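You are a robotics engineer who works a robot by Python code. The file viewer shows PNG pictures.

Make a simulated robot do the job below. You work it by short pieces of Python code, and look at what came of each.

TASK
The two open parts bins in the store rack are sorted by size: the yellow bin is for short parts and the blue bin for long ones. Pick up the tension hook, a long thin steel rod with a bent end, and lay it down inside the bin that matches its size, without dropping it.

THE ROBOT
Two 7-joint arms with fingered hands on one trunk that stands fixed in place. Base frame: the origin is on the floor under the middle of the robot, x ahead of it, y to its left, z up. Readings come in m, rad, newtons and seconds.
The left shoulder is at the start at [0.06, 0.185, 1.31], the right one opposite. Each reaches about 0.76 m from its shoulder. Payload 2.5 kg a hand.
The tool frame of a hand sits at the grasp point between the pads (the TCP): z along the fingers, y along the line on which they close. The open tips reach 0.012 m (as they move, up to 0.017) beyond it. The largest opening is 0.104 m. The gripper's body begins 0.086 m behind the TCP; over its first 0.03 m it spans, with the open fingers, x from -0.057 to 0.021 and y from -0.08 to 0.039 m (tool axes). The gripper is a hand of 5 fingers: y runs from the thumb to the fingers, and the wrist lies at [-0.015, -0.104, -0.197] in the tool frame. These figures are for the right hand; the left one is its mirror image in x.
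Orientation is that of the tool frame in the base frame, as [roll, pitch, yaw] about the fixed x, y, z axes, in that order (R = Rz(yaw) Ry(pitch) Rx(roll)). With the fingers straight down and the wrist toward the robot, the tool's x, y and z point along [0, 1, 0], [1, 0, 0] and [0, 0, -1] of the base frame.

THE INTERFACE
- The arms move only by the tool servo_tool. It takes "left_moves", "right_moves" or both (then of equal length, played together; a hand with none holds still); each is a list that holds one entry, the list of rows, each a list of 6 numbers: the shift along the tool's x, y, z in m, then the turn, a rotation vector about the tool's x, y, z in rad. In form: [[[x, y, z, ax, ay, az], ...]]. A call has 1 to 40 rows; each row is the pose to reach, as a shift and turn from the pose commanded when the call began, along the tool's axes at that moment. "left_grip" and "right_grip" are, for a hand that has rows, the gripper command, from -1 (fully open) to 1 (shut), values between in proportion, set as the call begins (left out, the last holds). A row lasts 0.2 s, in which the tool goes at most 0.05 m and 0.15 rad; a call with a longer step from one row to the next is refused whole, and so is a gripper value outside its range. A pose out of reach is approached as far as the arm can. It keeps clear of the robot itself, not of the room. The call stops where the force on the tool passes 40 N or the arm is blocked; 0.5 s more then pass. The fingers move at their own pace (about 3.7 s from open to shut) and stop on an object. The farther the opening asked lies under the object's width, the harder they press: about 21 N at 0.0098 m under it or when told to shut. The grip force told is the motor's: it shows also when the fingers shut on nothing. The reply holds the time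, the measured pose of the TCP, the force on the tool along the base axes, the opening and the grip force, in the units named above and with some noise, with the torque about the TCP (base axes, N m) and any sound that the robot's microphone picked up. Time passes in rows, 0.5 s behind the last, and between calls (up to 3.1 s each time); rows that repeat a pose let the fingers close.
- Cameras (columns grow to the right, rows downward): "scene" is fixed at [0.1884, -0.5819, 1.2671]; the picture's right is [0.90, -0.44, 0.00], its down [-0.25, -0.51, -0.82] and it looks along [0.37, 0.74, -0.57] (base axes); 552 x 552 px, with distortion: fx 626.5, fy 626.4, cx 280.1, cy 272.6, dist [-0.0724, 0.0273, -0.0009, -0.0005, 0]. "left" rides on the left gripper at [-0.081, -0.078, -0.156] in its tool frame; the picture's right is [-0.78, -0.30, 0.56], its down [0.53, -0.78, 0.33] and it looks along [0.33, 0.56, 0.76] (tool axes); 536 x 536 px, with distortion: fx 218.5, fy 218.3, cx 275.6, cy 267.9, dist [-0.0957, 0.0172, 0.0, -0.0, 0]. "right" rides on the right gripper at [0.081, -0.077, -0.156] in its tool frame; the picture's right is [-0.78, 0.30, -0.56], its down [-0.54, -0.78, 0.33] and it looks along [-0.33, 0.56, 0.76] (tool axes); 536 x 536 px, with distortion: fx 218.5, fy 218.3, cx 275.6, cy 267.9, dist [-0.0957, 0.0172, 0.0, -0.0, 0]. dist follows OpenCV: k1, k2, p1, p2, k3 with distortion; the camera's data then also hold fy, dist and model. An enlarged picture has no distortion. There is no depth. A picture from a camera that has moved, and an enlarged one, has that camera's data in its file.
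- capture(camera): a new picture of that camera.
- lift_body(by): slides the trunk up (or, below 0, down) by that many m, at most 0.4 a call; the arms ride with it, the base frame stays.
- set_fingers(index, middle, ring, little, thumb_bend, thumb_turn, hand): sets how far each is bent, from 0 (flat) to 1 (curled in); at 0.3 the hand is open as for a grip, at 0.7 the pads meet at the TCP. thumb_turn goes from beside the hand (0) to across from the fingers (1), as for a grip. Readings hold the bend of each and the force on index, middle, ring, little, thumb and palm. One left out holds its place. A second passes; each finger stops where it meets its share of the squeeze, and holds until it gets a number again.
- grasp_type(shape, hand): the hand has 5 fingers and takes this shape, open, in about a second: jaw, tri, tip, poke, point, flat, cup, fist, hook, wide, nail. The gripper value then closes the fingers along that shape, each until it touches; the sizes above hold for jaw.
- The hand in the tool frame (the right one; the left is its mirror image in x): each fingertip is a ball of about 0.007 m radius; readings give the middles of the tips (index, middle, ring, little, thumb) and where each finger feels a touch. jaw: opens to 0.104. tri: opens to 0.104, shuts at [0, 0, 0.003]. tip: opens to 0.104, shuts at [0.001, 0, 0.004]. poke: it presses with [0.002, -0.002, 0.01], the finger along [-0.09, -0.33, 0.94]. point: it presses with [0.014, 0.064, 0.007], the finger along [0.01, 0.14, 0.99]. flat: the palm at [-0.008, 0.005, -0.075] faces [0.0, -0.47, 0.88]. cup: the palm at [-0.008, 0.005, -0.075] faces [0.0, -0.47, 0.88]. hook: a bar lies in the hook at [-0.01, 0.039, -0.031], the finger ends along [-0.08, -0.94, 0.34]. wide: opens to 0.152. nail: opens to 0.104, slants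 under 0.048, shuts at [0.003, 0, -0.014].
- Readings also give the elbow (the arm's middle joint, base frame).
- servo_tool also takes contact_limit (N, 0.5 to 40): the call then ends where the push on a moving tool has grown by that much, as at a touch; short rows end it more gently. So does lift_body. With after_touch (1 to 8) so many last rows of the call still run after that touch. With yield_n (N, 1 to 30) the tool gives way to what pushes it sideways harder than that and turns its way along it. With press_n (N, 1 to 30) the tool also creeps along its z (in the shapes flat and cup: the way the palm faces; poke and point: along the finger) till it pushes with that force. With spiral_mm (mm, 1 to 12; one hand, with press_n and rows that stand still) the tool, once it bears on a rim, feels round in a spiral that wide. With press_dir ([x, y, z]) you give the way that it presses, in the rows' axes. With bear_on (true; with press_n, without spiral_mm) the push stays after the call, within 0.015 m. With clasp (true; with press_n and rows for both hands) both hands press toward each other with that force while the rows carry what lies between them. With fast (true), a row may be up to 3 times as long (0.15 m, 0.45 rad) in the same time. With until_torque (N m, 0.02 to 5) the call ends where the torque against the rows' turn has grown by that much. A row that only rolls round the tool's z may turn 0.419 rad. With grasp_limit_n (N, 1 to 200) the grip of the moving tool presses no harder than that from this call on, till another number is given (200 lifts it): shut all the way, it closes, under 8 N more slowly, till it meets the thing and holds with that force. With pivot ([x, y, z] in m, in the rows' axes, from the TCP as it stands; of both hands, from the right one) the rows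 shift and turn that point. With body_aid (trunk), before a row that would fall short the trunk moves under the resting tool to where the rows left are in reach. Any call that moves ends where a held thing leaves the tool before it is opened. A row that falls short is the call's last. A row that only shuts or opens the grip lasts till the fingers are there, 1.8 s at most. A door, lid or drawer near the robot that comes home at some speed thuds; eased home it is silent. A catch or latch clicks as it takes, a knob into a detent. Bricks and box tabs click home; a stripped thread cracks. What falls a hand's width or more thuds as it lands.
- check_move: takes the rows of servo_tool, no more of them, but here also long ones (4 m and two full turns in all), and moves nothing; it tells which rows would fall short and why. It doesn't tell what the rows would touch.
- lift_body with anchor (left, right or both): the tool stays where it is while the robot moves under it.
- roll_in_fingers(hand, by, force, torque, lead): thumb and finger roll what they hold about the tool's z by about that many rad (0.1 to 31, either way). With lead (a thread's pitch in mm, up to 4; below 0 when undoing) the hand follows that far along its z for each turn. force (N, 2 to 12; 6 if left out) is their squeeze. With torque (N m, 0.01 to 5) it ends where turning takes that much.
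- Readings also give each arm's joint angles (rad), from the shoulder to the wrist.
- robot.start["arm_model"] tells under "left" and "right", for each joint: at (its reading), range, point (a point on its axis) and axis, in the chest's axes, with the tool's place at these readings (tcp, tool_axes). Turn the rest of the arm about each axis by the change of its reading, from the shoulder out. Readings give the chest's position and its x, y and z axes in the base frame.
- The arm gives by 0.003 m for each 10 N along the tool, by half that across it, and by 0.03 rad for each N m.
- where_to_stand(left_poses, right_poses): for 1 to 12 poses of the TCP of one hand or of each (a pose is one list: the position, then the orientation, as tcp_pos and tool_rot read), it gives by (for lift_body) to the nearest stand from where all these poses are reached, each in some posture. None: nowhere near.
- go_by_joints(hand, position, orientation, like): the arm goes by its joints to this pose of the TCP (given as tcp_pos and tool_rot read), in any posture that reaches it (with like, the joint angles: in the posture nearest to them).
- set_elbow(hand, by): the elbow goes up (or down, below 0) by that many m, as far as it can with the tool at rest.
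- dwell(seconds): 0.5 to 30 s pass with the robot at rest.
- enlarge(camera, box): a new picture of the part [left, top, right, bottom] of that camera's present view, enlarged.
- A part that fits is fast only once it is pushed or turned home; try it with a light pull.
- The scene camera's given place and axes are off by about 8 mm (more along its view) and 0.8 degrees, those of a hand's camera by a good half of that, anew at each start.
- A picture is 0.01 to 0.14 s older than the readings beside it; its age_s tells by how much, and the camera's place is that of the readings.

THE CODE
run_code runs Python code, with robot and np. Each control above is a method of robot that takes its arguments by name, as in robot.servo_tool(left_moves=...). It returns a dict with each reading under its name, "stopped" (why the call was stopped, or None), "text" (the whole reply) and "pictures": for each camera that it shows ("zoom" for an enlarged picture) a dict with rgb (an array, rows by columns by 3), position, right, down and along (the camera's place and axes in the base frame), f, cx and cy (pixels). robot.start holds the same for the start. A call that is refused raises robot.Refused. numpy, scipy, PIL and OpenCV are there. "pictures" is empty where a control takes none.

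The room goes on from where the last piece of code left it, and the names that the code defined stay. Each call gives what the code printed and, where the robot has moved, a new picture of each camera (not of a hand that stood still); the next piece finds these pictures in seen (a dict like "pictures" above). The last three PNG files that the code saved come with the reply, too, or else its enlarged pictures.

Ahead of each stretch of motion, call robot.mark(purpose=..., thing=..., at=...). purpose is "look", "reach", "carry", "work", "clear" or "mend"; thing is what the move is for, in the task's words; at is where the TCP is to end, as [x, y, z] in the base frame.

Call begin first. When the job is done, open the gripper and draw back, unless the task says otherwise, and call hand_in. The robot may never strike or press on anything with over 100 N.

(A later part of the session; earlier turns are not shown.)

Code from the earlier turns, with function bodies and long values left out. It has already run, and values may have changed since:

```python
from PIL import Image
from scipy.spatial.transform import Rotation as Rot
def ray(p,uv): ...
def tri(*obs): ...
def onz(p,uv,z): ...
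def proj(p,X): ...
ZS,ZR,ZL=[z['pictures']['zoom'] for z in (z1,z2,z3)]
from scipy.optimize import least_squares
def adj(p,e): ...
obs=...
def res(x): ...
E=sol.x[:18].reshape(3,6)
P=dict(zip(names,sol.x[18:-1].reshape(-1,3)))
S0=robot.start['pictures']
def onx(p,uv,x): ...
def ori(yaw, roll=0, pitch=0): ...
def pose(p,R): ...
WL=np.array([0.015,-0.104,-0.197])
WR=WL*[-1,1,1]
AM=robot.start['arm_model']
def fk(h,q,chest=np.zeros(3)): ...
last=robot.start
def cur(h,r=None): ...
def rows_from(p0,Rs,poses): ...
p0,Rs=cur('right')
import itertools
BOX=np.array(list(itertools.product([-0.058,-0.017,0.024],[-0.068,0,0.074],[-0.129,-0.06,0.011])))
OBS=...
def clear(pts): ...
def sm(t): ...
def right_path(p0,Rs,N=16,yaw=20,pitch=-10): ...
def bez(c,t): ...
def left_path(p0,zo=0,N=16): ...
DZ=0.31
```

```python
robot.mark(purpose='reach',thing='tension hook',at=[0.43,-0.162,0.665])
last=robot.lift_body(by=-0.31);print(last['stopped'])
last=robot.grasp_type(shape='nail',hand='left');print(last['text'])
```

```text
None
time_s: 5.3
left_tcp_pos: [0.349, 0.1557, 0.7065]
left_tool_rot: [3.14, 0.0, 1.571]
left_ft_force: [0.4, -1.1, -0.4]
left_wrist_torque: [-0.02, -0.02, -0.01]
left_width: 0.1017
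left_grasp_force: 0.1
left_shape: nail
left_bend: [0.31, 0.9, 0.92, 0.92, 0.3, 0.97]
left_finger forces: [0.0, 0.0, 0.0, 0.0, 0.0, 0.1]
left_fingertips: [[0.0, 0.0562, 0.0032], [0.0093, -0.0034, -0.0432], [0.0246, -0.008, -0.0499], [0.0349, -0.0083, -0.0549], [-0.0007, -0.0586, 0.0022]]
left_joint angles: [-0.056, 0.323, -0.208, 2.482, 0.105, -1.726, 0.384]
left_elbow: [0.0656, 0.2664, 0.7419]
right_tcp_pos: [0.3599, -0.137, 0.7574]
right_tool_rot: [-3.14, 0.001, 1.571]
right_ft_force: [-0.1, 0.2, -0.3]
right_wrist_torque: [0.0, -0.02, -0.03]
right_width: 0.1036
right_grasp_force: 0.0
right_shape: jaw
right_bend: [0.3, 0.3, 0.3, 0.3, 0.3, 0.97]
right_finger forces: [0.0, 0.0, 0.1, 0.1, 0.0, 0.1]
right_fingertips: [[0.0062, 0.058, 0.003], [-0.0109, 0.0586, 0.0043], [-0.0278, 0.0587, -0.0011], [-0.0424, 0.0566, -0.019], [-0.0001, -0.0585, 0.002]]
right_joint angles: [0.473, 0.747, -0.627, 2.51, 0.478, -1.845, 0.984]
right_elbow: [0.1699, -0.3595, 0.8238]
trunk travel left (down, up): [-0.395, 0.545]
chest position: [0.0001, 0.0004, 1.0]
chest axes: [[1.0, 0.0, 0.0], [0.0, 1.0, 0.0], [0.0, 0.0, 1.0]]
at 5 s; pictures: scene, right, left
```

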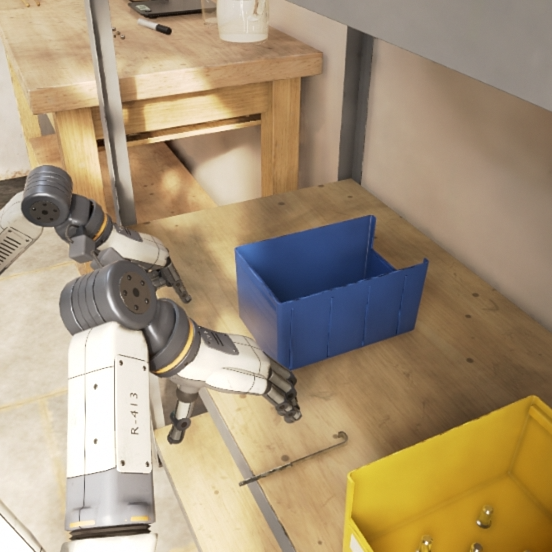

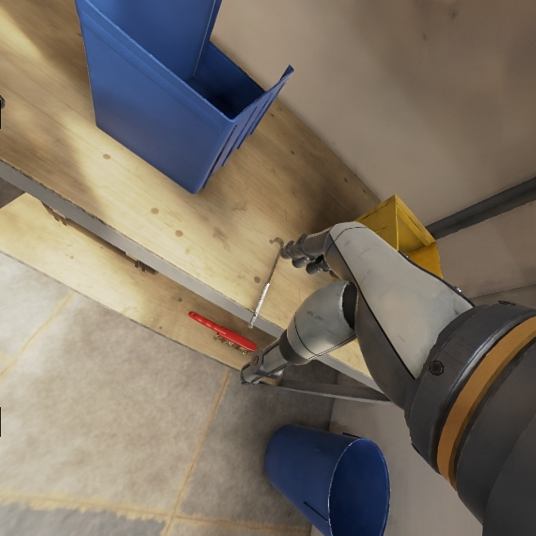

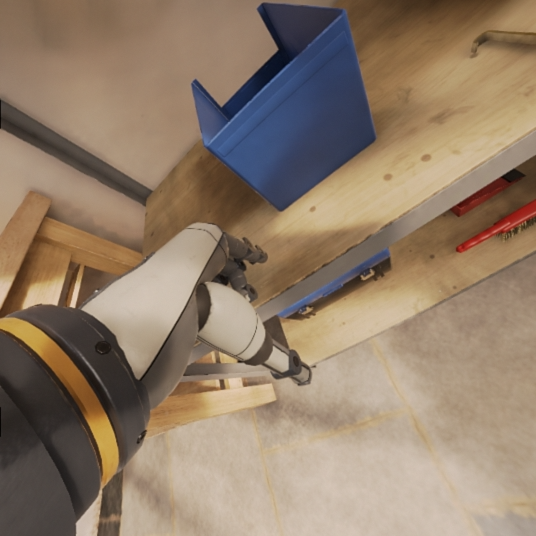

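```python
S1=dict(seen);r1=last
y1=robot.enlarge(camera='right',box=[215,228,325,338])['pictures']['zoom']
y2=robot.enlarge(camera='right',box=[80,55,300,275])['pictures']['zoom']
y3=robot.enlarge(camera='left',box=[185,0,445,260])['pictures']['zoom']
for y in (y1,y2,y3):
    e=E[2] if y is y3 else E[1]
    print({k:proj(adj(y,e),v).round(0) for k,v in P.items() if (abs(proj(adj(y,e),v)-268)<275).all()})
```

```text
{'end': array([173., 478.]), 'junc': array([256., 264.]), 'knot': array([204., 248.]), 'knot2': array([271.,  67.]), 'tip': array([284.,  66.]), 'bend': array([328.,  79.])}
{'knot2': array([467., 464.]), 'tip': array([473., 463.]), 'bend': array([492., 469.]), 'NR': array([382., 198.]), 'FR': array([519.,  66.]), 'NRb': array([301., 361.]), 'NLb': array([ 59., 189.]), 'k3': array([ 92., 265.]), 'k4': array([213., 395.])}
{'NL': array([ 63., 328.]), 'NR': array([327.,  39.]), 'FL': array([ 32., 201.]), 'FR': array([163.,  20.]), 'NRb': array([374., 310.]), 'NLb': array([198., 450.]), 'k3': array([254., 444.]), 'k4': array([392., 382.])}
at 5 s; pictures: 099_zoom.png, 100_zoom.png, 101_zoom.png
```

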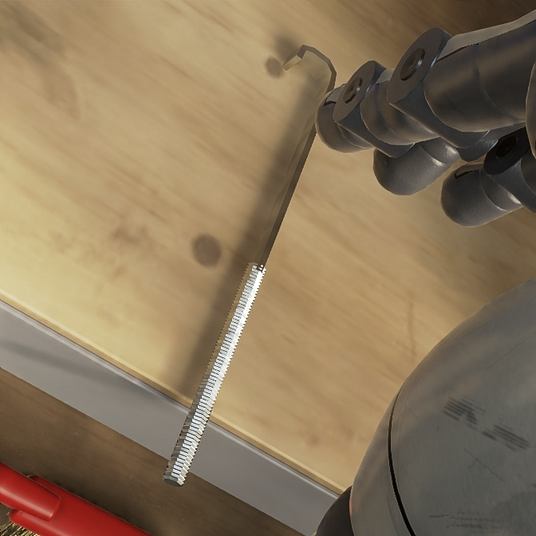

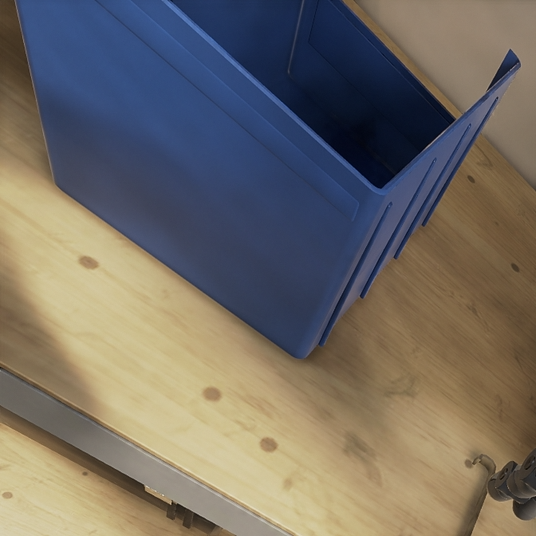

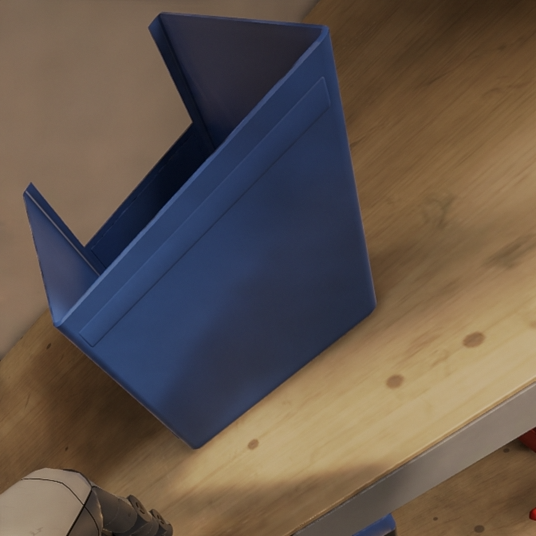

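```python
def adj(p,e):  # mount error in the camera's own axes
    q=dict(p);A=np.array([p['right'],p['down'],p['along']]).T
    B=A@Rot.from_rotvec(e[3:]).as_matrix()
    q['position']=p['position']+A@e[:3];q['right'],q['down'],q['along']=B.T
    return q
O=[]  # name, camera index, picture, uv, shot id
for k,o in obs:
    for j,(p,uv) in enumerate(o):O.append((k,j,p,uv,[None,0,1][j]))
for k,uv in {'end':(173,481),'junc':(257,266),'knot':(206,250),'knot2':(274,67),'tip':(285,67)}.items():O.append((k,1,y1,uv,2))
for k,uv in {'NR':(384,194),'FR':(520,65),'NRb':(302,360),'NLb':(56,186),'k3':(88,262),'k4':(212,394)}.items():O.append((k,1,y2,uv,2))
for k,uv in {'NL':(57,326),'NR':(328,27),'FL':(25,193),'FR':(161,13),'NRb':(377,308),'NLb':(196,450),'k3':(253,444),'k4':(395,381)}.items():O.append((k,2,y3,uv,3))
def BA():
    global E,P,zs,SH
    names=sorted({o[0] for o in O});ns=max(o[4] or 0 for o in O)+1
    X0=np.array([tri(*[(o[2],o[3]) for o in O if o[0]==k])[0] for k in names])
    def res(x):
        E=x[:18].reshape(3,6);S=x[18:18+6*ns].reshape(-1,6);X=x[18+6*ns:-1].reshape(-1,3);r=[]
        for k,j,p,uv,s in O:
            e=E[j]+(S[s] if s is not None else 0)
            r+=list((proj(adj(p,e),X[names.index(k)])-uv)/(1.2 if k.startswith('k') else 3))
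        r+=[(X[i,2]-x[-1])/0.0003 for i,k in enumerate(names) if k.startswith('k')]
        for j in range(3):
            s=1 if j==0 else 0.55
            r+=list(E[j,:3]/(0.006*s))+list(E[j,3:]/(0.009*s))
        r+=list((S/[.0007,.0007,.0007,.001,.001,.001]).ravel())
        return np.array(r)
    sol=least_squares(res,np.r_[np.zeros(18+6*ns),X0.ravel(),0.66])
    E=sol.x[:18].reshape(3,6);SH=sol.x[18:18+6*ns].reshape(-1,6);zs=sol.x[-1];P=dict(zip(names,sol.x[18+6*ns:-1].reshape(-1,3)))
    print(E,zs,sol.cost)
    for k in P:print(k,P[k])
BA()
rp=right_path(*cur('right'),N=14,yaw=12,pitch=-13);N=20;rp=rp+[rp[-1]]*(N-14)
lp=left_path(cur('left')[0],0,N)
print(rp[-1][0],clear(np.vstack([p+BOX@R.T for p,R in rp])),clear(np.vstack([p+(BOX*[-1,1,1])@R.T for p,R in lp])))
B2=np.vstack([BOX,[0.081,-0.077,-0.156],[0.1,-0.09,-0.18]])
print([np.linalg.norm((a+B2@Ra.T)[:,None]-(b+(B2*[-1,1,1])@Rb.T)[None],axis=2).min().round(3) for (a,Ra),(b,Rb) in zip(rp,lp)])
print(robot.check_move(right_moves=[rows_from(*cur('right'),rp)],left_moves=[rows_from(*cur('left'),lp)])['text'])
```

```text
[[ 0.0089 -0.0028  0.0055  0.0025  0.0023 -0.0103]
 [-0.0001  0.0018 -0.0004 -0.0043 -0.001   0.0016]
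 [-0.0001  0.0012 -0.0012 -0.0045  0.0041  0.0043]] 0.6629171341413115 10.971941500852063
FL [0.7134 0.1269 0.7868]
FR [ 0.7104 -0.0199  0.788 ]
NL [0.4808 0.1285 0.7875]
NLb [0.4833 0.1254 0.6636]
NR [ 0.4796 -0.019   0.7882]
NRb [ 0.4831 -0.0153  0.6641]
bend [ 0.5011 -0.1611  0.6696]
end [ 0.36   -0.1616  0.6674]
junc [ 0.4268 -0.1613  0.6683]
k3 [0.4549 0.0892 0.6629]
k4 [0.4286 0.0071 0.6629]
knot [ 0.4253 -0.1467  0.6629]
knot2 [ 0.4965 -0.1438  0.6629]
tip [ 0.4997 -0.1476  0.6629]
[ 0.2599 -0.322   0.7242] {'shelf': 0.038, 'yellow': 0.02, 'blue': 0.107, 'beam': 0.304} {'shelf': 0.035, 'yellow': 0.044, 'blue': 0.029, 'beam': 0.342}
[np.float64(0.107), np.float64(0.108), np.float64(0.111), np.float64(0.115), np.float64(0.121), np.float64(0.128), np.float64(0.136), np.float64(0.143), np.float64(0.15), np.float64(0.137), np.float64(0.124), np.float64(0.112), np.float64(0.1), np.float64(0.087), np.float64(0.077), np.float64(0.071), np.float64(0.068), np.float64(0.067), np.float64(0.067), np.float64(0.067)]
every row is in reach
left fingertips at the last pose, as now bent (base frame): [[0.431, -0.217, 0.701], [0.44, -0.158, 0.747], [0.456, -0.153, 0.754], [0.467, -0.152, 0.76], [0.431, -0.102, 0.702]]
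right fingertips at the last pose, as now bent (base frame): [[0.313, -0.305, 0.709], [0.317, -0.321, 0.707], [0.321, -0.338, 0.711], [0.327, -0.352, 0.73], [0.203, -0.334, 0.736]]
at 5 s; pictures: scene
```

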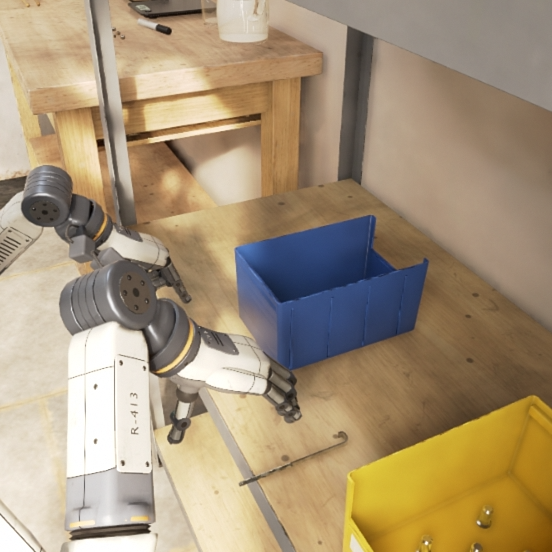

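```python
p0,_=cur('left')
c=[p0,[0.345,0.03,0.715],[0.37,-0.13,0.735],[0.423,-0.1613,0.692]]
lp=[(bez(c,sm(t)),ori(-90*sm(t))) for t in np.linspace(0,1,N+1)[1:]]
robot.mark(purpose='reach',thing='tension hook',at=[0.423,-0.161,0.66])
last=robot.servo_tool(right_moves=[rows_from(*cur('right'),rp)],left_moves=[rows_from(*cur('left'),lp)],left_grip=0.65)
print(last['text'])
```

```text
time_s: 9.9
left_tcp_pos: [0.4235, -0.1604, 0.6921]
left_tool_rot: [3.141, 0.004, 0.006]
left_ft_force: [0.1, -0.3, 0.9]
left_wrist_torque: [0.0, 0.0, -0.05]
left_width: 0.0187
left_grasp_force: 0.0
left_shape: nail
left_bend: [0.72, 0.93, 0.95, 0.96, 0.5, 1.0]
left_finger forces: [0.1, 0.0, 0.0, 0.0, 0.0, 0.0]
left_fingertips: [[-0.003, 0.0173, -0.0129], [0.0092, -0.0043, -0.0475], [0.0249, -0.0072, -0.0547], [0.0359, -0.008, -0.0629], [-0.0029, -0.0168, -0.0155]]
left_joint angles: [0.956, -0.059, -1.04, 1.182, 1.136, -1.223, -0.606]
left_elbow: [0.2858, 0.1535, 0.8548]
right_tcp_pos: [0.259, -0.3222, 0.7256]
right_tool_rot: [-2.916, -0.001, 1.779]
right_ft_force: [0.4, -0.5, 0.0]
right_wrist_torque: [0.01, -0.01, -0.04]
right_width: 0.1036
right_grasp_force: 0.1
right_shape: jaw
right_bend: [0.3, 0.3, 0.3, 0.3, 0.3, 0.97]
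right_finger forces: [0.0, 0.0, 0.0, 0.0, 0.1, 0.0]
right_fingertips: [[0.0062, 0.058, 0.003], [-0.0109, 0.0586, 0.0043], [-0.0278, 0.0587, -0.0011], [-0.0424, 0.0566, -0.019], [-0.0001, -0.0585, 0.002]]
right_joint angles: [-0.796, 0.901, 0.805, 2.41, 1.147, -1.412, 0.089]
right_elbow: [-0.04, -0.4054, 0.8817]
left joints allow a turn about the tool's z of: [0.524, -1.396]
right joints allow a turn about the tool's z of: [0.175, -3.491]
trunk travel left (down, up): [-0.395, 0.545]
chest position: [-0.0001, 0.0015, 1.0003]
chest axes: [[1.0, 0.0, 0.0], [0.0, 1.0, 0.0], [0.0, 0.0, 1.0]]
at 10 s; pictures: scene, right, left
```

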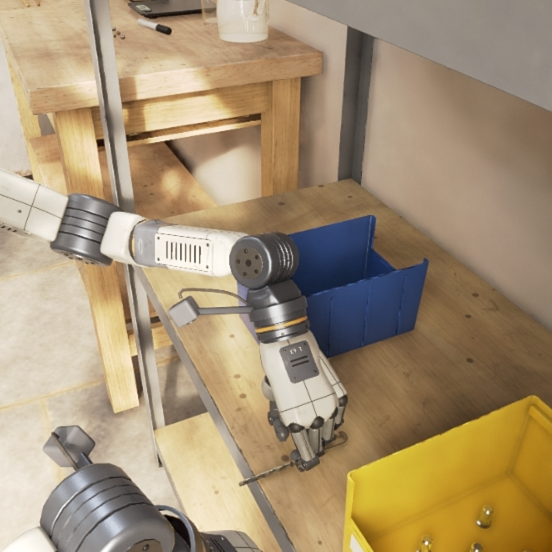

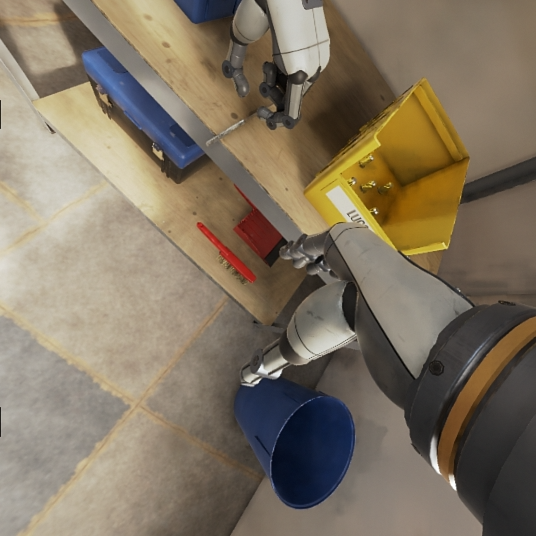

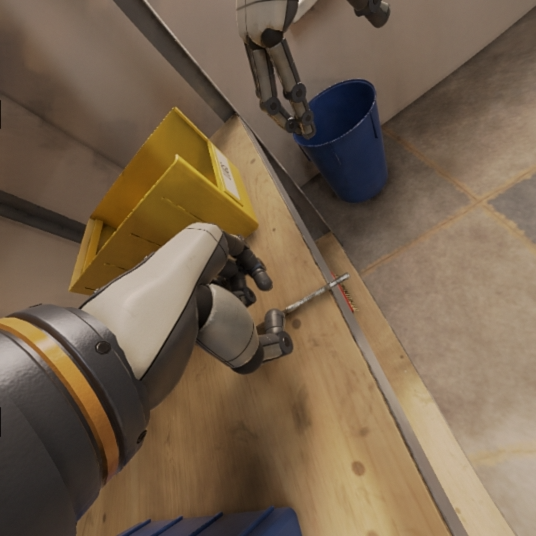

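```python
S2=dict(seen);r2=last
w1=robot.enlarge(camera='left',box=[235,245,360,370])['pictures']['zoom']
w2=robot.enlarge(camera='right',box=[185,0,345,160])['pictures']['zoom']
w3=robot.enlarge(camera='scene',box=[150,230,420,500])['pictures']['zoom']
p,R=cur('left');tips=p+np.array(last['left_fingertips'])@R.T
for w,j in((w1,2),(w2,1),(w3,0)):
    a=adj(w,E[j]);print([proj(a,t).round(0) for t in tips[[0,4]]],{k:proj(a,P[k]).round(0) for k in('end','junc','knot')})
```

```text
[array([121., 156.]), array([163., 302.])] {'end': array([471., 120.]), 'junc': array([215., 271.]), 'knot': array([253., 329.])}
[array([262., 393.]), array([204., 310.])] {'end': array([109., 489.]), 'junc': array([212., 420.]), 'knot': array([183., 403.])}
[array([294., 457.]), array([267., 410.])] {'end': array([183., 518.]), 'junc': array([289., 474.]), 'knot': array([275., 463.])}
at 10 s; pictures: 106_zoom.png, 107_zoom.png, 108_zoom.png
```

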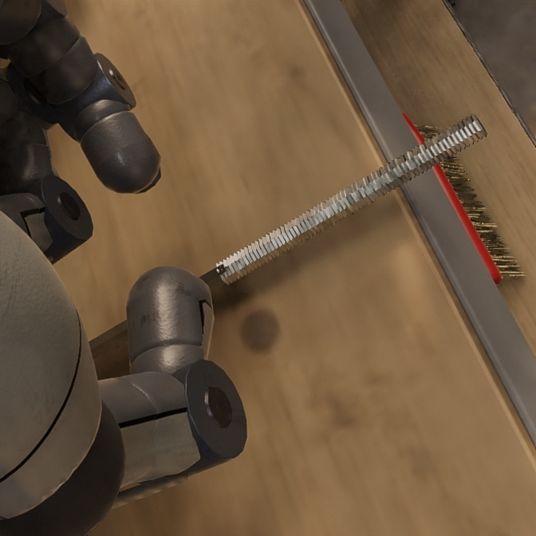

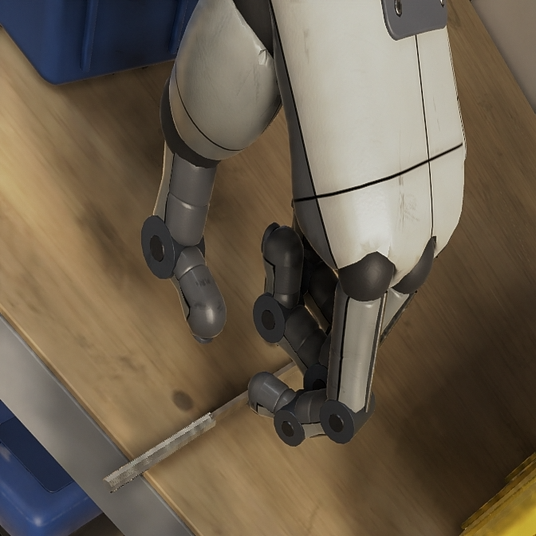

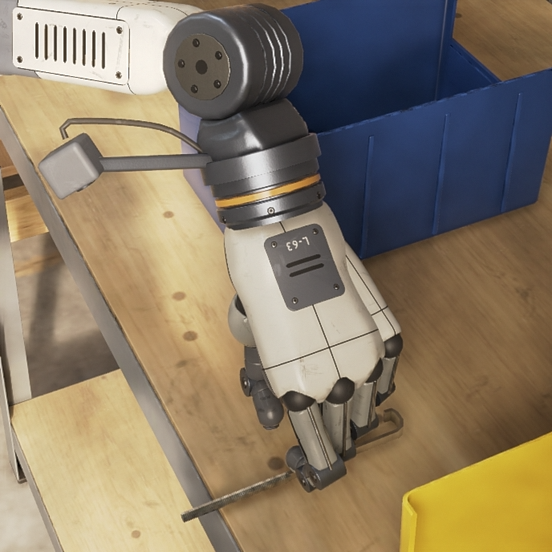

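```python
for k,uv in {'end':(479,126),'junc':(222,272),'knot':(260,330)}.items():O.append((k,2,w1,uv,4))
for k,uv in {'end':(108,485),'junc':(211,419),'knot':(182,400)}.items():O.append((k,1,w2,uv,5))
BA()
aL,aR,aS=adj(w1,E[2]+SH[4]),adj(w2,E[1]+SH[5]),adj(w3,E[0])
p,R=cur('left')
for k,o in {'itip':[(aL,(127,160)),(aR,(265,390))],'ttip':[(aL,(168,304)),(aR,(206,317)),(aS,(270,414))],'PIP':[(aR,(336,423)),(aS,(307,482))],'DIP':[(aR,(287,428)),(aS,(293,458)),(aL,(117,78))],'tIP':[(aR,(157,248)),(aS,(245,381)),(aL,(219,406))],'MCP':[(aR,(366,278)),(aS,(298,403))]}.items():
    X,e=tri(*o);print(k,R.T@(X-p),e)
```

```text
[[ 0.0082 -0.003   0.0066  0.0026  0.0024 -0.0097]
 [-0.0009  0.0018 -0.0004 -0.0043 -0.0015  0.0023]
 [-0.0007  0.0016 -0.0012 -0.0052  0.0036  0.0049]] 0.6628861834402806 12.361178835108188
FL [0.713  0.1276 0.7867]
FR [ 0.71   -0.0191  0.7878]
NL [0.4805 0.1293 0.7875]
NLb [0.4831 0.1263 0.6636]
NR [ 0.4792 -0.0182  0.7881]
NRb [ 0.4827 -0.0143  0.664 ]
bend [ 0.5007 -0.1601  0.6695]
end [ 0.3599 -0.1602  0.6672]
junc [ 0.4264 -0.1603  0.668 ]
k3 [0.4547 0.0901 0.6629]
k4 [0.4283 0.008  0.6629]
knot [ 0.4249 -0.1457  0.6629]
knot2 [ 0.4961 -0.1427  0.6629]
tip [ 0.4993 -0.1465  0.6628]
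itip [-0.0021  0.0165 -0.0124] [0.0005 0.0005]
ttip [-0.0014 -0.0164 -0.0125] [0.0003 0.0004 0.0003]
PIP [-0.0141  0.0499 -0.0377] [0.0013 0.0013]
DIP [-0.0106  0.0295 -0.0211] [0.0058 0.0058 0.001 ]
tIP [-0.0069 -0.0397 -0.0188] [0.0002 0.0008 0.0006]
MCP [-0.0109  0.0314 -0.0758] [0.0006 0.0006]
at 10 s; pictures: none, as the robot has not moved
```

```python
def brief(r,h='left'):
    print('stopped',r['stopped'],'t',r['time_s'])
    for k,v in r.items():
        if k.startswith(h) or k in('chest position',) or 'sound' in k or 'press' in k:print(' ',k,v)
def line(h,pt,Rt,n,smooth=True):
    p0,Rs=cur(h);rv=Rot.from_matrix(Rs.T@Rt).as_rotvec()
    ts=[sm(t) if smooth else t for t in np.linspace(0,1,n+1)[1:]]
    return rows_from(p0,Rs,[(p0+(np.array(pt)-p0)*t,Rs@Rot.from_rotvec(rv*t).as_matrix()) for t in ts])
robot.mark(purpose='reach',thing='tension hook',at=[0.424,-0.160,0.658])
last=robot.servo_tool(left_moves=[line('left',[0.424,-0.1601,0.6645],ori(-90),4)],contact_limit=4);brief(last)
last=robot.servo_tool(left_moves=[[[0]*6]*5],press_n=3);print(last['text'])
robot.enlarge(camera='left',box=[225,245,350,370]);robot.enlarge(camera='right',box=[195,65,305,175]);
```

```text
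stopped None t 11.5
  left_tcp_pos [0.4255, -0.1581, 0.6649]
  left_tool_rot [-3.141, 0.002, -0.004]
  left_ft_force [0.3, 0.3, -0.5]
  left_wrist_torque [0.02, 0.01, 0.0]
  left_width 0.0187
  left_grasp_force 0.0
  left_shape nail
  left_bend [0.72, 0.93, 0.95, 0.96, 0.5, 1.0]
  left_finger forces [0.0, 0.0, 0.1, 0.1, 0.0, 0.1]
  left_fingertips [[-0.003, 0.0173, -0.0129], [0.0092, -0.0043, -0.0475], [0.0249, -0.0072, -0.0547], [0.0359, -0.008, -0.0629], [-0.0029, -0.0168, -0.0155]]
  left_joint angles [0.993, -0.033, -1.183, 1.117, 1.251, -1.094, -0.641]
  left_elbow [0.2885, 0.1577, 0.8571]
  left joints allow a turn about the tool's z of [0.524, -1.571]
  chest position [-0.0, -0.0003, 0.9993]
time_s: 12.8
left_tcp_pos: [0.4254, -0.1594, 0.6586]
left_tool_rot: [3.14, 0.002, -0.004]
left_ft_force: [-0.1, 0.9, 0.8]
left_mean force: [0.29, -0.1, 0.07]
left_wrist_torque: [-0.04, 0.0, -0.03]
left_width: 0.0187
left_grasp_force: 0.0
left_shape: nail
left_bend: [0.72, 0.93, 0.95, 0.96, 0.5, 1.0]
left_finger forces: [1.1, 0.0, 0.0, 0.1, 0.1, 0.1]
left_fingertips: [[-0.0025, 0.0169, -0.014], [0.0092, -0.0043, -0.0475], [0.0249, -0.0072, -0.0547], [0.0359, -0.008, -0.0629], [-0.0029, -0.0168, -0.0155]]
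left_touch: [[-0.0069, 0.0116, -0.0065], -, -, -, -]
left_joint angles: [0.984, -0.038, -1.185, 1.101, 1.25, -1.084, -0.658]
left_elbow: [0.2875, 0.154, 0.857]
right_tcp_pos: [0.2588, -0.3222, 0.7255]
right_tool_rot: [-2.916, -0.001, 1.779]
right_ft_force: [0.3, 0.6, 0.5]
right_mean force: [0.05, -0.05, 0.04]
right_wrist_torque: [0.0, -0.02, 0.0]
right_width: 0.1036
right_grasp_force: 0.0
right_shape: jaw
right_bend: [0.3, 0.3, 0.3, 0.3, 0.3, 0.97]
right_finger forces: [0.0, 0.0, 0.0, 0.0, 0.0, 0.1]
right_fingertips: [[0.0062, 0.058, 0.003], [-0.0109, 0.0586, 0.0043], [-0.0278, 0.0587, -0.0011], [-0.0424, 0.0566, -0.019], [-0.0001, -0.0585, 0.002]]
right_joint angles: [-0.796, 0.901, 0.808, 2.412, 1.148, -1.414, 0.091]
right_elbow: [-0.0404, -0.4081, 0.8803]
left joints allow a turn about the tool's z of: [0.524, -1.571]
trunk travel left (down, up): [-0.395, 0.545]
chest position: [-0.0001, -0.0003, 0.9993]
chest axes: [[1.0, 0.0, 0.0001], [0.0, 1.0, 0.0], [-0.0001, 0.0, 1.0]]
at 13 s; pictures: scene, left, 111_zoom.png, 112_zoom.png
```

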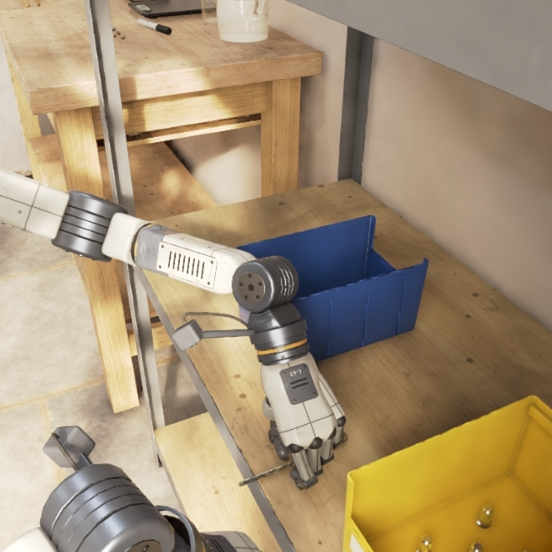

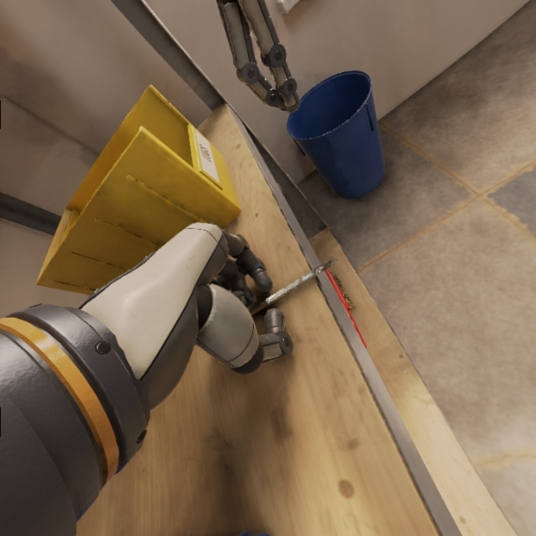

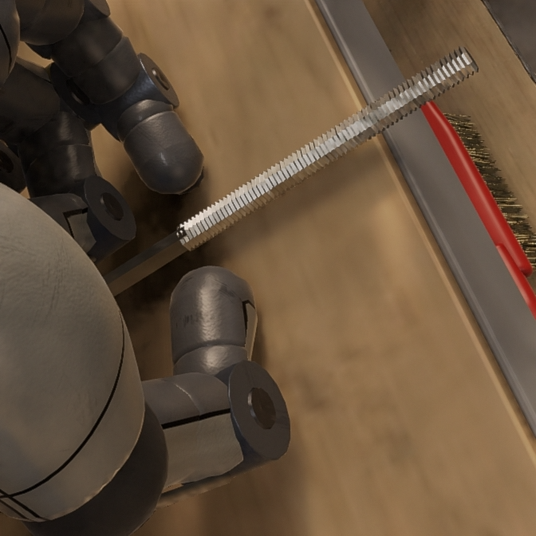

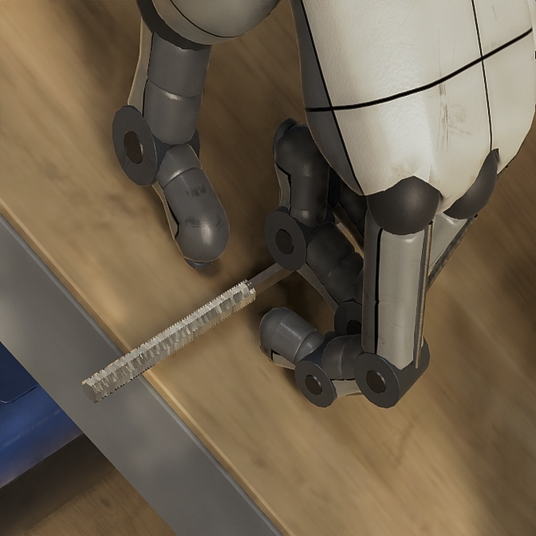

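```python
last=robot.servo_tool(left_moves=[[[0]*6]*4],press_n=3);brief(last)
last=robot.servo_tool(left_moves=[[[0]*6]*7],press_n=3,left_grip=1,grasp_limit_n=5);brief(last)
robot.enlarge(camera='left',box=[225,245,350,370]);robot.enlarge(camera='right',box=[195,65,305,175]);
```

```text
stopped None t 13.9
  left_tcp_pos [0.4251, -0.1601, 0.6581]
  left_tool_rot [3.14, 0.002, -0.005]
  left_ft_force [0.2, 0.5, 3.0]
  left_mean force [0.19, 0.11, 2.29]
  left_wrist_torque [-0.03, 0.03, -0.02]
  left_width 0.019
  left_grasp_force 0.0
  left_shape nail
  left_bend [0.73, 0.93, 0.95, 0.96, 0.5, 1.0]
  left_finger forces [2.8, 0.0, 0.0, 0.0, 0.4, 0.0]
  left_fingertips [[-0.0031, 0.0166, -0.0142], [0.0092, -0.0043, -0.0475], [0.0249, -0.0072, -0.0547], [0.0359, -0.008, -0.0629], [-0.0029, -0.0168, -0.0155]]
  left_touch [[-0.0059, 0.0155, -0.0068], None, None, None, [-0.003, -0.0173, -0.0068]]
  left_joint angles [0.983, -0.04, -1.183, 1.096, 1.25, -1.082, -0.661]
  left_elbow [0.2869, 0.1563, 0.8565]
  left joints allow a turn about the tool's z of [0.524, -1.571]
  chest position [-0.0002, -0.0002, 0.9993]
stopped None t 16.4
  left_tcp_pos [0.4254, -0.1597, 0.6576]
  left_tool_rot [-3.14, 0.0, -0.005]
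  left_ft_force [0.2, 0.3, 2.6]
  left_mean force [0.46, -0.49, 2.68]
  left_wrist_torque [-0.04, -0.02, 0.01]
  left_width 0.0045
  left_grasp_force 5.3
  left_shape nail
  left_bend [0.76, 1.0, 1.0, 1.0, 1.0, 1.0]
  left_finger forces [5.8, 0.1, 0.0, 0.1, 3.4, 0.0]
  left_fingertips [[-0.0055, 0.0053, -0.0143], [0.0094, -0.0024, -0.0574], [0.0251, -0.0062, -0.0633], [0.0368, -0.006, -0.0691], [-0.0029, -0.011, -0.0153]]
  left_touch [[-0.0051, 0.0055, -0.0113], None, None, None, [-0.0031, -0.0047, -0.0153]]
  left_joint angles [0.983, -0.042, -1.187, 1.096, 1.244, -1.082, -0.658]
  left_elbow [0.2907, 0.1565, 0.8553]
  left joints allow a turn about the tool's z of [0.524, -1.571]
  chest position [-0.0001, -0.0002, 0.9993]
at 16 s; pictures: scene, left, 116_zoom.png, 117_zoom.png
```

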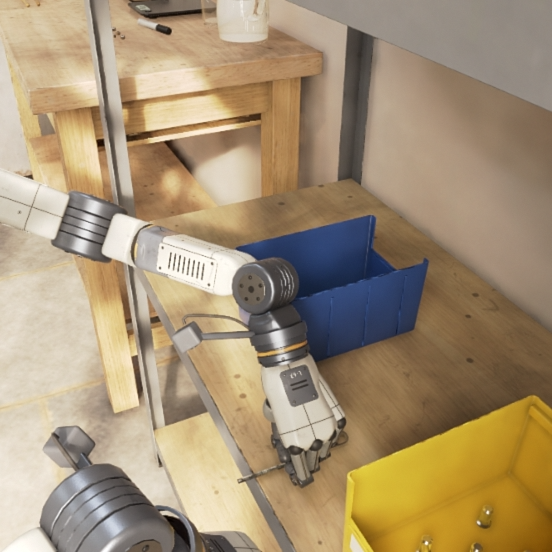

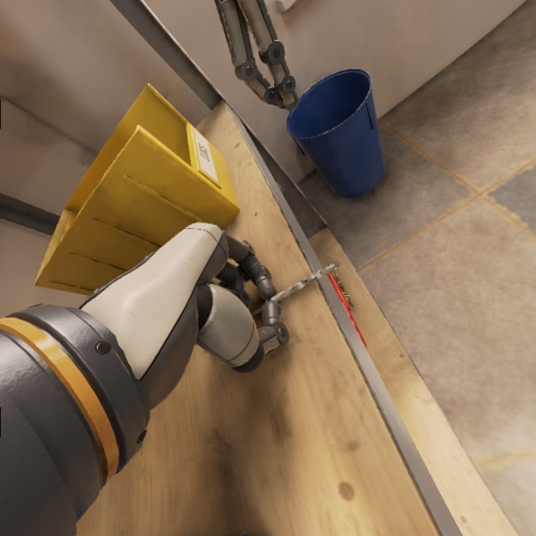

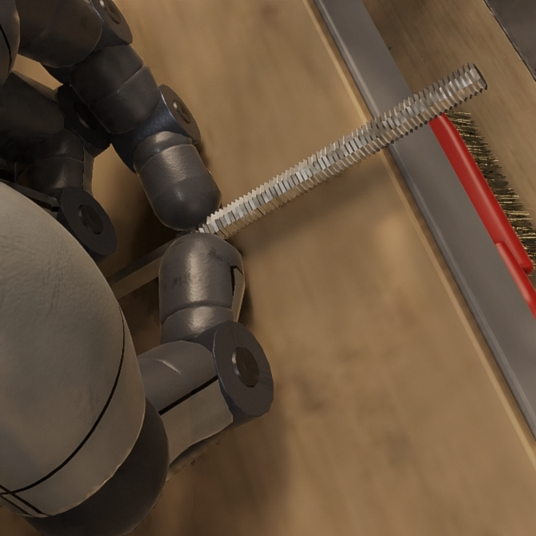

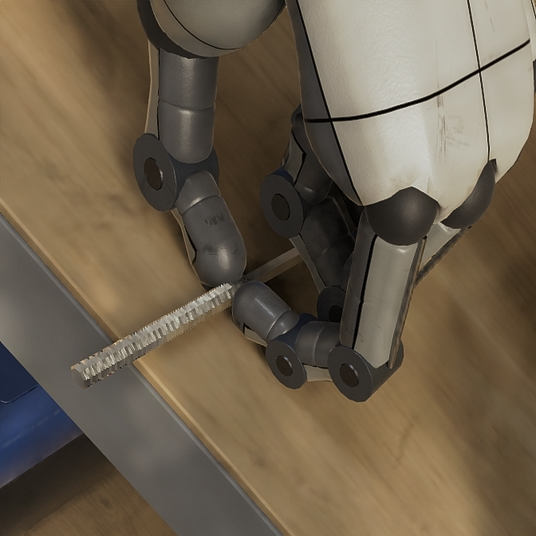

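```python
robot.mark(purpose='carry',thing='tension hook',at=[0.555,0.064,0.665])
last=robot.servo_tool(left_moves=[[[0,0,-0.008*i,0,0,0] for i in range(1,4)]]);brief(last)
v1=robot.enlarge(camera='left',box=[195,220,365,390])['pictures']['zoom'];v2=robot.enlarge(camera='right',box=[195,45,320,170])['pictures']['zoom'];v3=robot.enlarge(camera='scene',box=[220,360,370,510])['pictures']['zoom']
```

```text
stopped None t 17.5
  left_tcp_pos [0.4257, -0.1588, 0.6798]
  left_tool_rot [-3.138, 0.0, -0.005]
  left_ft_force [0.0, -0.1, 0.1]
  left_wrist_torque [0.02, -0.03, -0.02]
  left_width 0.0038
  left_grasp_force 4.6
  left_shape nail
  left_bend [0.76, 1.0, 1.0, 1.0, 1.0, 1.0]
  left_finger forces [2.5, 0.0, 0.0, 0.0, 2.5, 0.0]
  left_fingertips [[-0.0053, 0.0069, -0.0148], [0.0094, -0.0024, -0.0574], [0.0247, -0.0049, -0.0648], [0.0358, -0.0068, -0.0691], [-0.0029, -0.011, -0.0153]]
  left_touch [[-0.004, 0.0012, -0.0145], None, None, None, [-0.0024, -0.0051, -0.0153]]
  left_joint angles [1.051, -0.014, -1.234, 1.152, 1.302, -1.087, -0.595]
  left_elbow [0.2997, 0.1617, 0.8719]
  left joints allow a turn about the tool's z of [0.524, -1.571]
  chest position [-0.0, -0.0003, 0.9998]
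at 17 s; pictures: scene, left, 120_zoom.png, 121_zoom.png, 122_zoom.png
```

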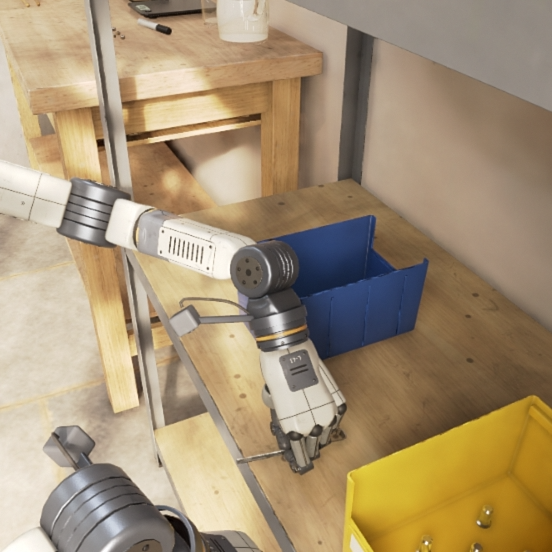

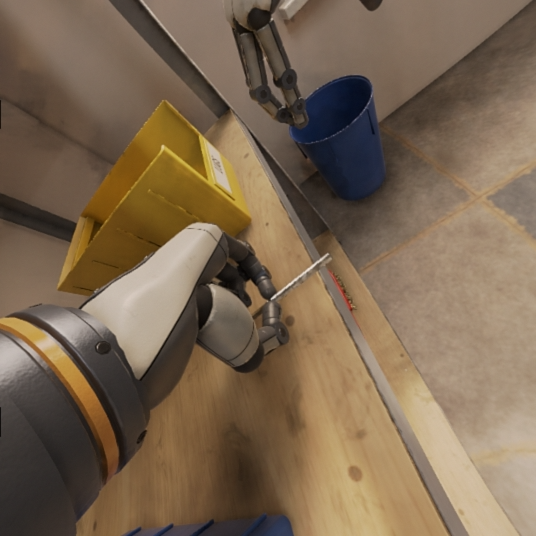

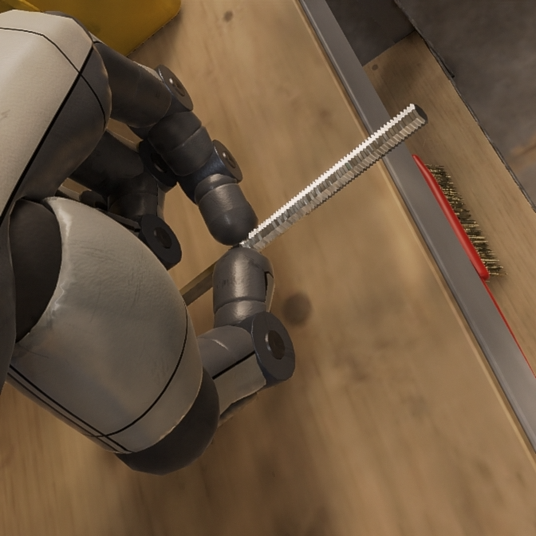

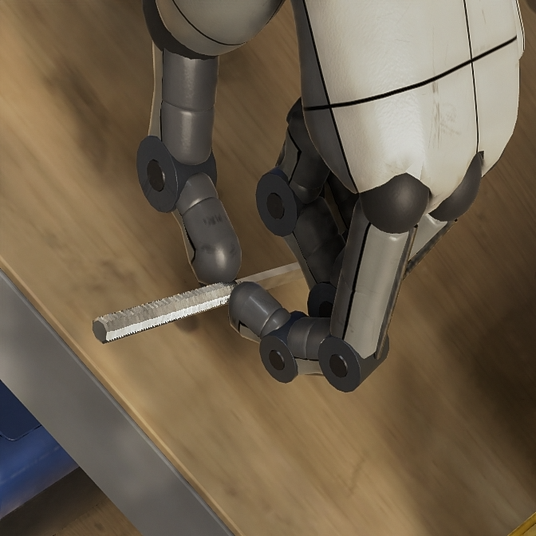

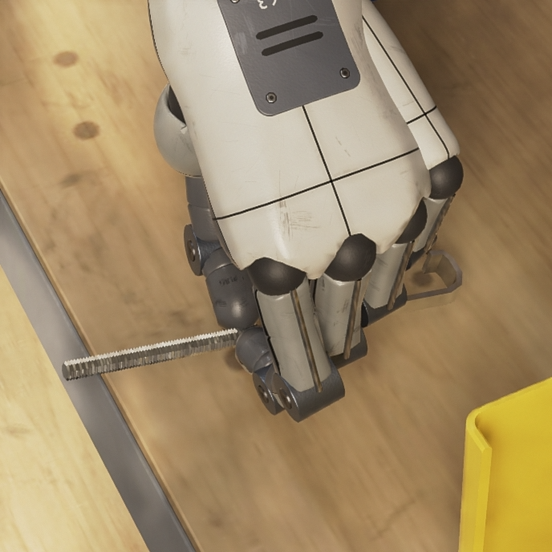

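```python
aL,aR,aS=adj(v1,E[2]),adj(v2,E[1]+SH[5]),adj(v3,E[0])
p,R=cur('left')
end,e=tri((aL,(419,113)),(aR,(99,331)),(aS,(66,371)));print('end',end,e,R.T@(end-p))
g=p+R@[-0.003,-0.002,-0.015];d=g-end;print(g,np.linalg.norm(d),d/np.linalg.norm(d));d/=np.linalg.norm(d)
far=end+d*0.141;print(far,proj(aS,far))
print('old tip, bend',proj(aS,P['tip']),proj(aS,P['bend']),proj(aS,P['knot2']))
v4=robot.enlarge(camera='scene',box=[290,390,380,480])['pictures']['zoom']
a=Image.fromarray(y1['rgb']).crop((230,30,370,170)).resize((700,700),Image.LANCZOS);b=Image.fromarray(ZS['rgb']).crop((360,120,500,260)).resize((700,700),Image.LANCZOS)
im=Image.new('RGB',(1400,700));im.paste(a,(0,0));im.paste(b,(700,0));im.save('h.png')
Image.fromarray(v4['rgb']).resize((1000,1000),Image.LANCZOS).save('v4.png')
```

```text
end [ 0.3595 -0.1574  0.7044] [0.0007 0.0009 0.0003] [-0.0662 -0.0012 -0.0246]
[ 0.4227 -0.1568  0.6948] 0.06395049406495111 [ 0.9885  0.0081 -0.1507]
[ 0.4989 -0.1562  0.6832] [452.5007 262.0913]
old tip, bend [434.8514 282.5775] [460.3405 296.3029] [421.1087 277.8123]
at 17 s; pictures: h.png, v4.png
```

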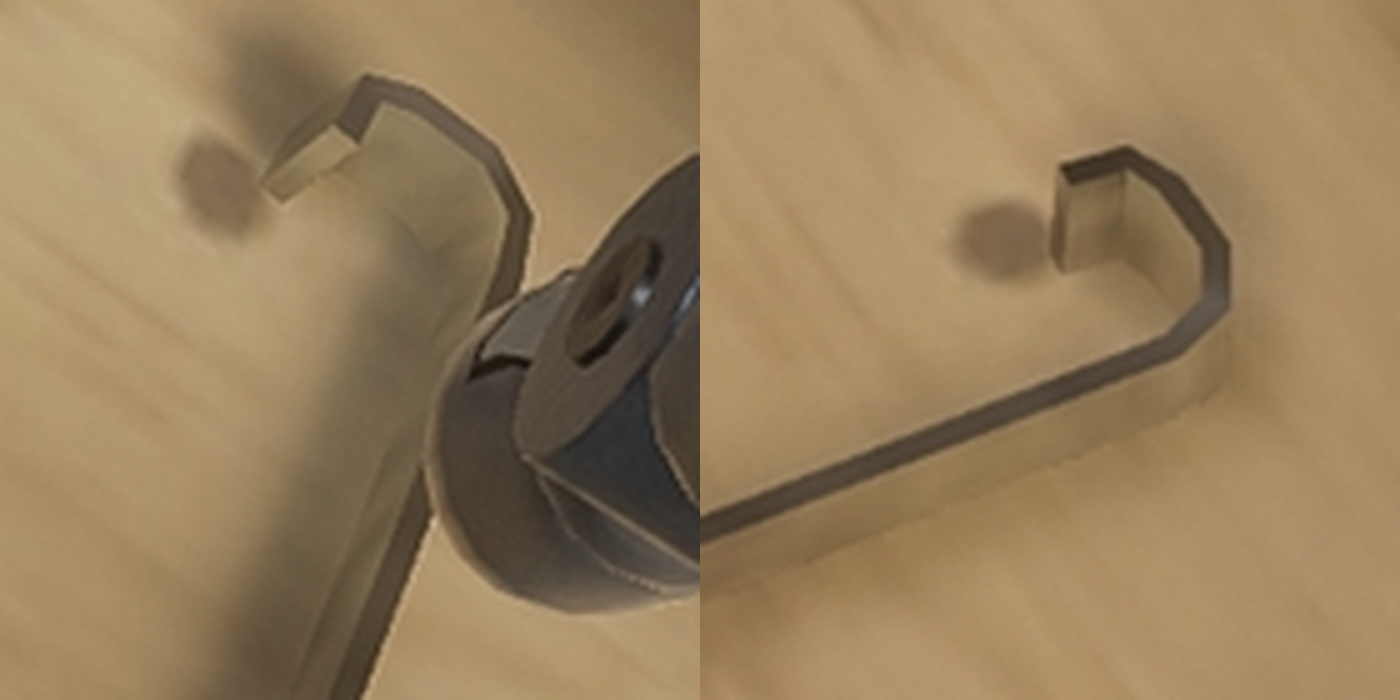

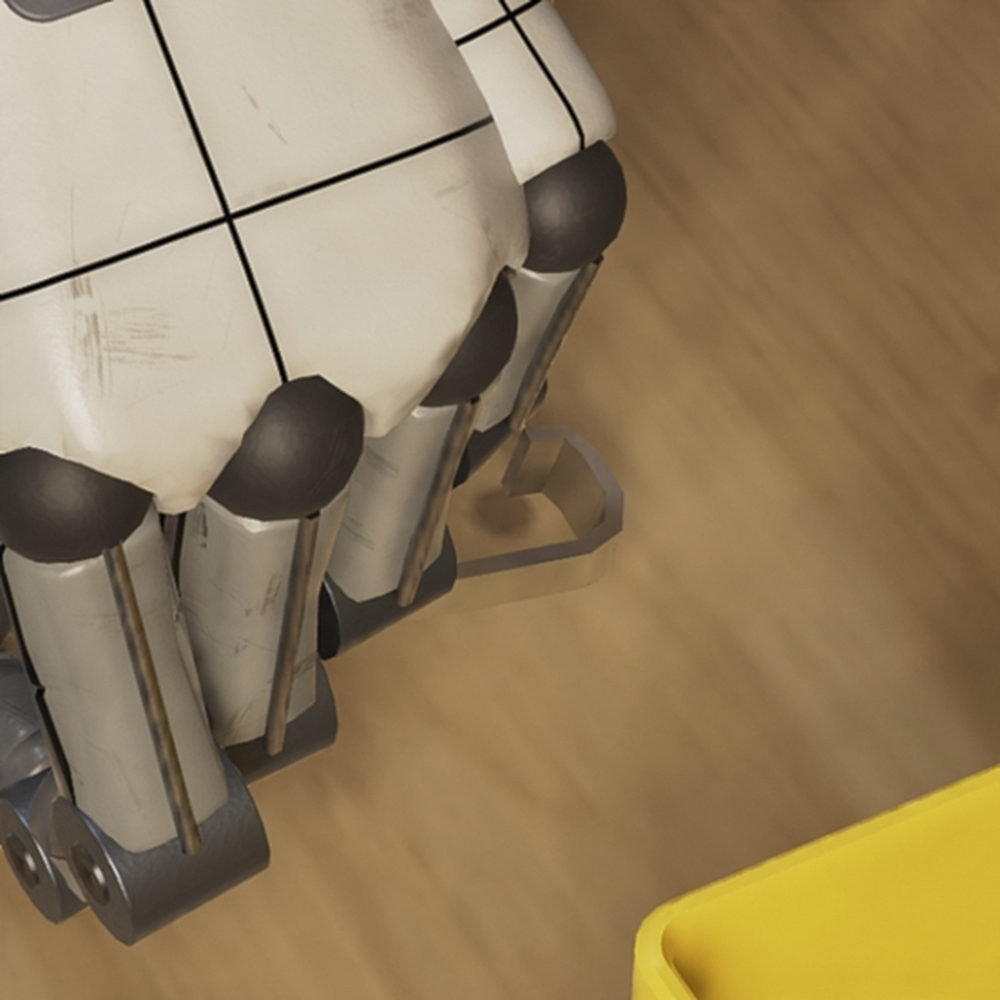

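```python
a4=adj(v4,E[0]);a0=adj(ZS,E[0]);s=0.552
old={'tipb':(360+(1060-700)/5,120+268/5),'tipt':(360+(1065-700)/5,120+172/5),'c1':(360+(1175-700)/5,120+345/5),'c3':(360+(1127-700)/5,120+155/5)}
new={'tipb':(510*s,492*s),'tipt':(528*s,437*s),'c1':(585*s,547*s),'c3':(565*s,432*s)}
end0=P['end'];ax0=np.array([1,0,0.])
L={}
for k,uv in old.items():
    X=onz(a0,uv,0.663 if k=='tipb' else 0.671);L[k]=X-end0;print(k,X)
L['g']=np.array([0.064,0,0])
def rs(x):
    Rr=Rot.from_rotvec(x[3:]).as_matrix();r=list((x[:3]-end)/0.001)+list((x[:3]+Rr@L['g']-g)/[0.003,0.001,0.002])
    for k,uv in new.items():r+=list((proj(a4,x[:3]+Rr@L[k])-uv)/2)
    return r
so=least_squares(rs,np.r_[end,0,0,0]);print(so.cost,so.x[:3],Rot.from_rotvec(so.x[3:]).as_euler('xyz',degrees=True))
for k in L:print(k,so.x[:3]+Rot.from_rotvec(so.x[3:]).apply(L[k]))
```

```text
tipb [ 0.4984 -0.1469  0.663 ]
tipt [ 0.499  -0.1456  0.671 ]
c1 [ 0.498  -0.1617  0.671 ]
c3 [ 0.5036 -0.1461  0.671 ]
4.699956795900574 [ 0.3594 -0.1563  0.705 ] [ 4.2259 12.8448 -1.8659]
tipb [ 0.4941 -0.1471  0.6711]
tipt [ 0.4965 -0.1465  0.6788]
c1 [ 0.4948 -0.1625  0.6779]
c3 [ 0.501  -0.1472  0.6778]
g [ 0.4218 -0.1584  0.6907]
at 17 s; pictures: none, as the robot has not moved
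```

```python
def hook_state():
    v1=robot.enlarge(camera='left',box=[195,200,365,370])['pictures']['zoom']
    p,R=cur('left');c=proj(adj(S0['scene'],E[0]),p+R@[0,0,-0.015])
    v3=robot.enlarge(camera='scene',box=[int(c[0]-80),int(c[1]-80),int(c[0]+80),int(c[1]+80)])['pictures']['zoom']
    return v1,v3
last=robot.servo_tool(left_moves=[[[0,0,-z,0,0,0] for z in (0.001,0.004,0.010,0.018,0.026,0.033)]],left_grip=1,grasp_limit_n=14);brief(last)
v1,v3=hook_state();v2=robot.enlarge(camera='right',box=[200,15,335,150])['pictures']['zoom']
```

```text
stopped None t 19.0
  left_tcp_pos [0.4241, -0.1589, 0.7135]
  left_tool_rot [-3.138, -0.002, -0.005]
  left_ft_force [0.8, 0.4, -0.1]
  left_wrist_torque [-0.02, 0.01, -0.01]
  left_width 0.0001
  left_grasp_force 13.2
  left_shape nail
  left_bend [0.76, 1.0, 1.0, 1.0, 0.5, 1.0]
  left_finger forces [13.1, 0.0, 0.0, 0.1, 16.8, 0.1]
  left_fingertips [[-0.0036, 0.0053, -0.0142], [0.0091, -0.0036, -0.0578], [0.025, -0.004, -0.0646], [0.0371, -0.0059, -0.0703], [-0.0028, -0.0084, -0.0146]]
  left_touch [[-0.0019, 0.0014, -0.0084], None, None, None, [-0.0032, -0.0046, -0.0086]]
  left_joint angles [1.105, -0.002, -1.204, 1.215, 1.314, -1.15, -0.534]
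  left_elbow [0.3049, 0.1662, 0.8859]
  left joints allow a turn about the tool's z of [0.698, -1.745]
  chest position [-0.0, -0.0003, 0.9998]
at 19 s; pictures: scene, left, 126_zoom.png, 127_zoom.png, 128_zoom.png
```

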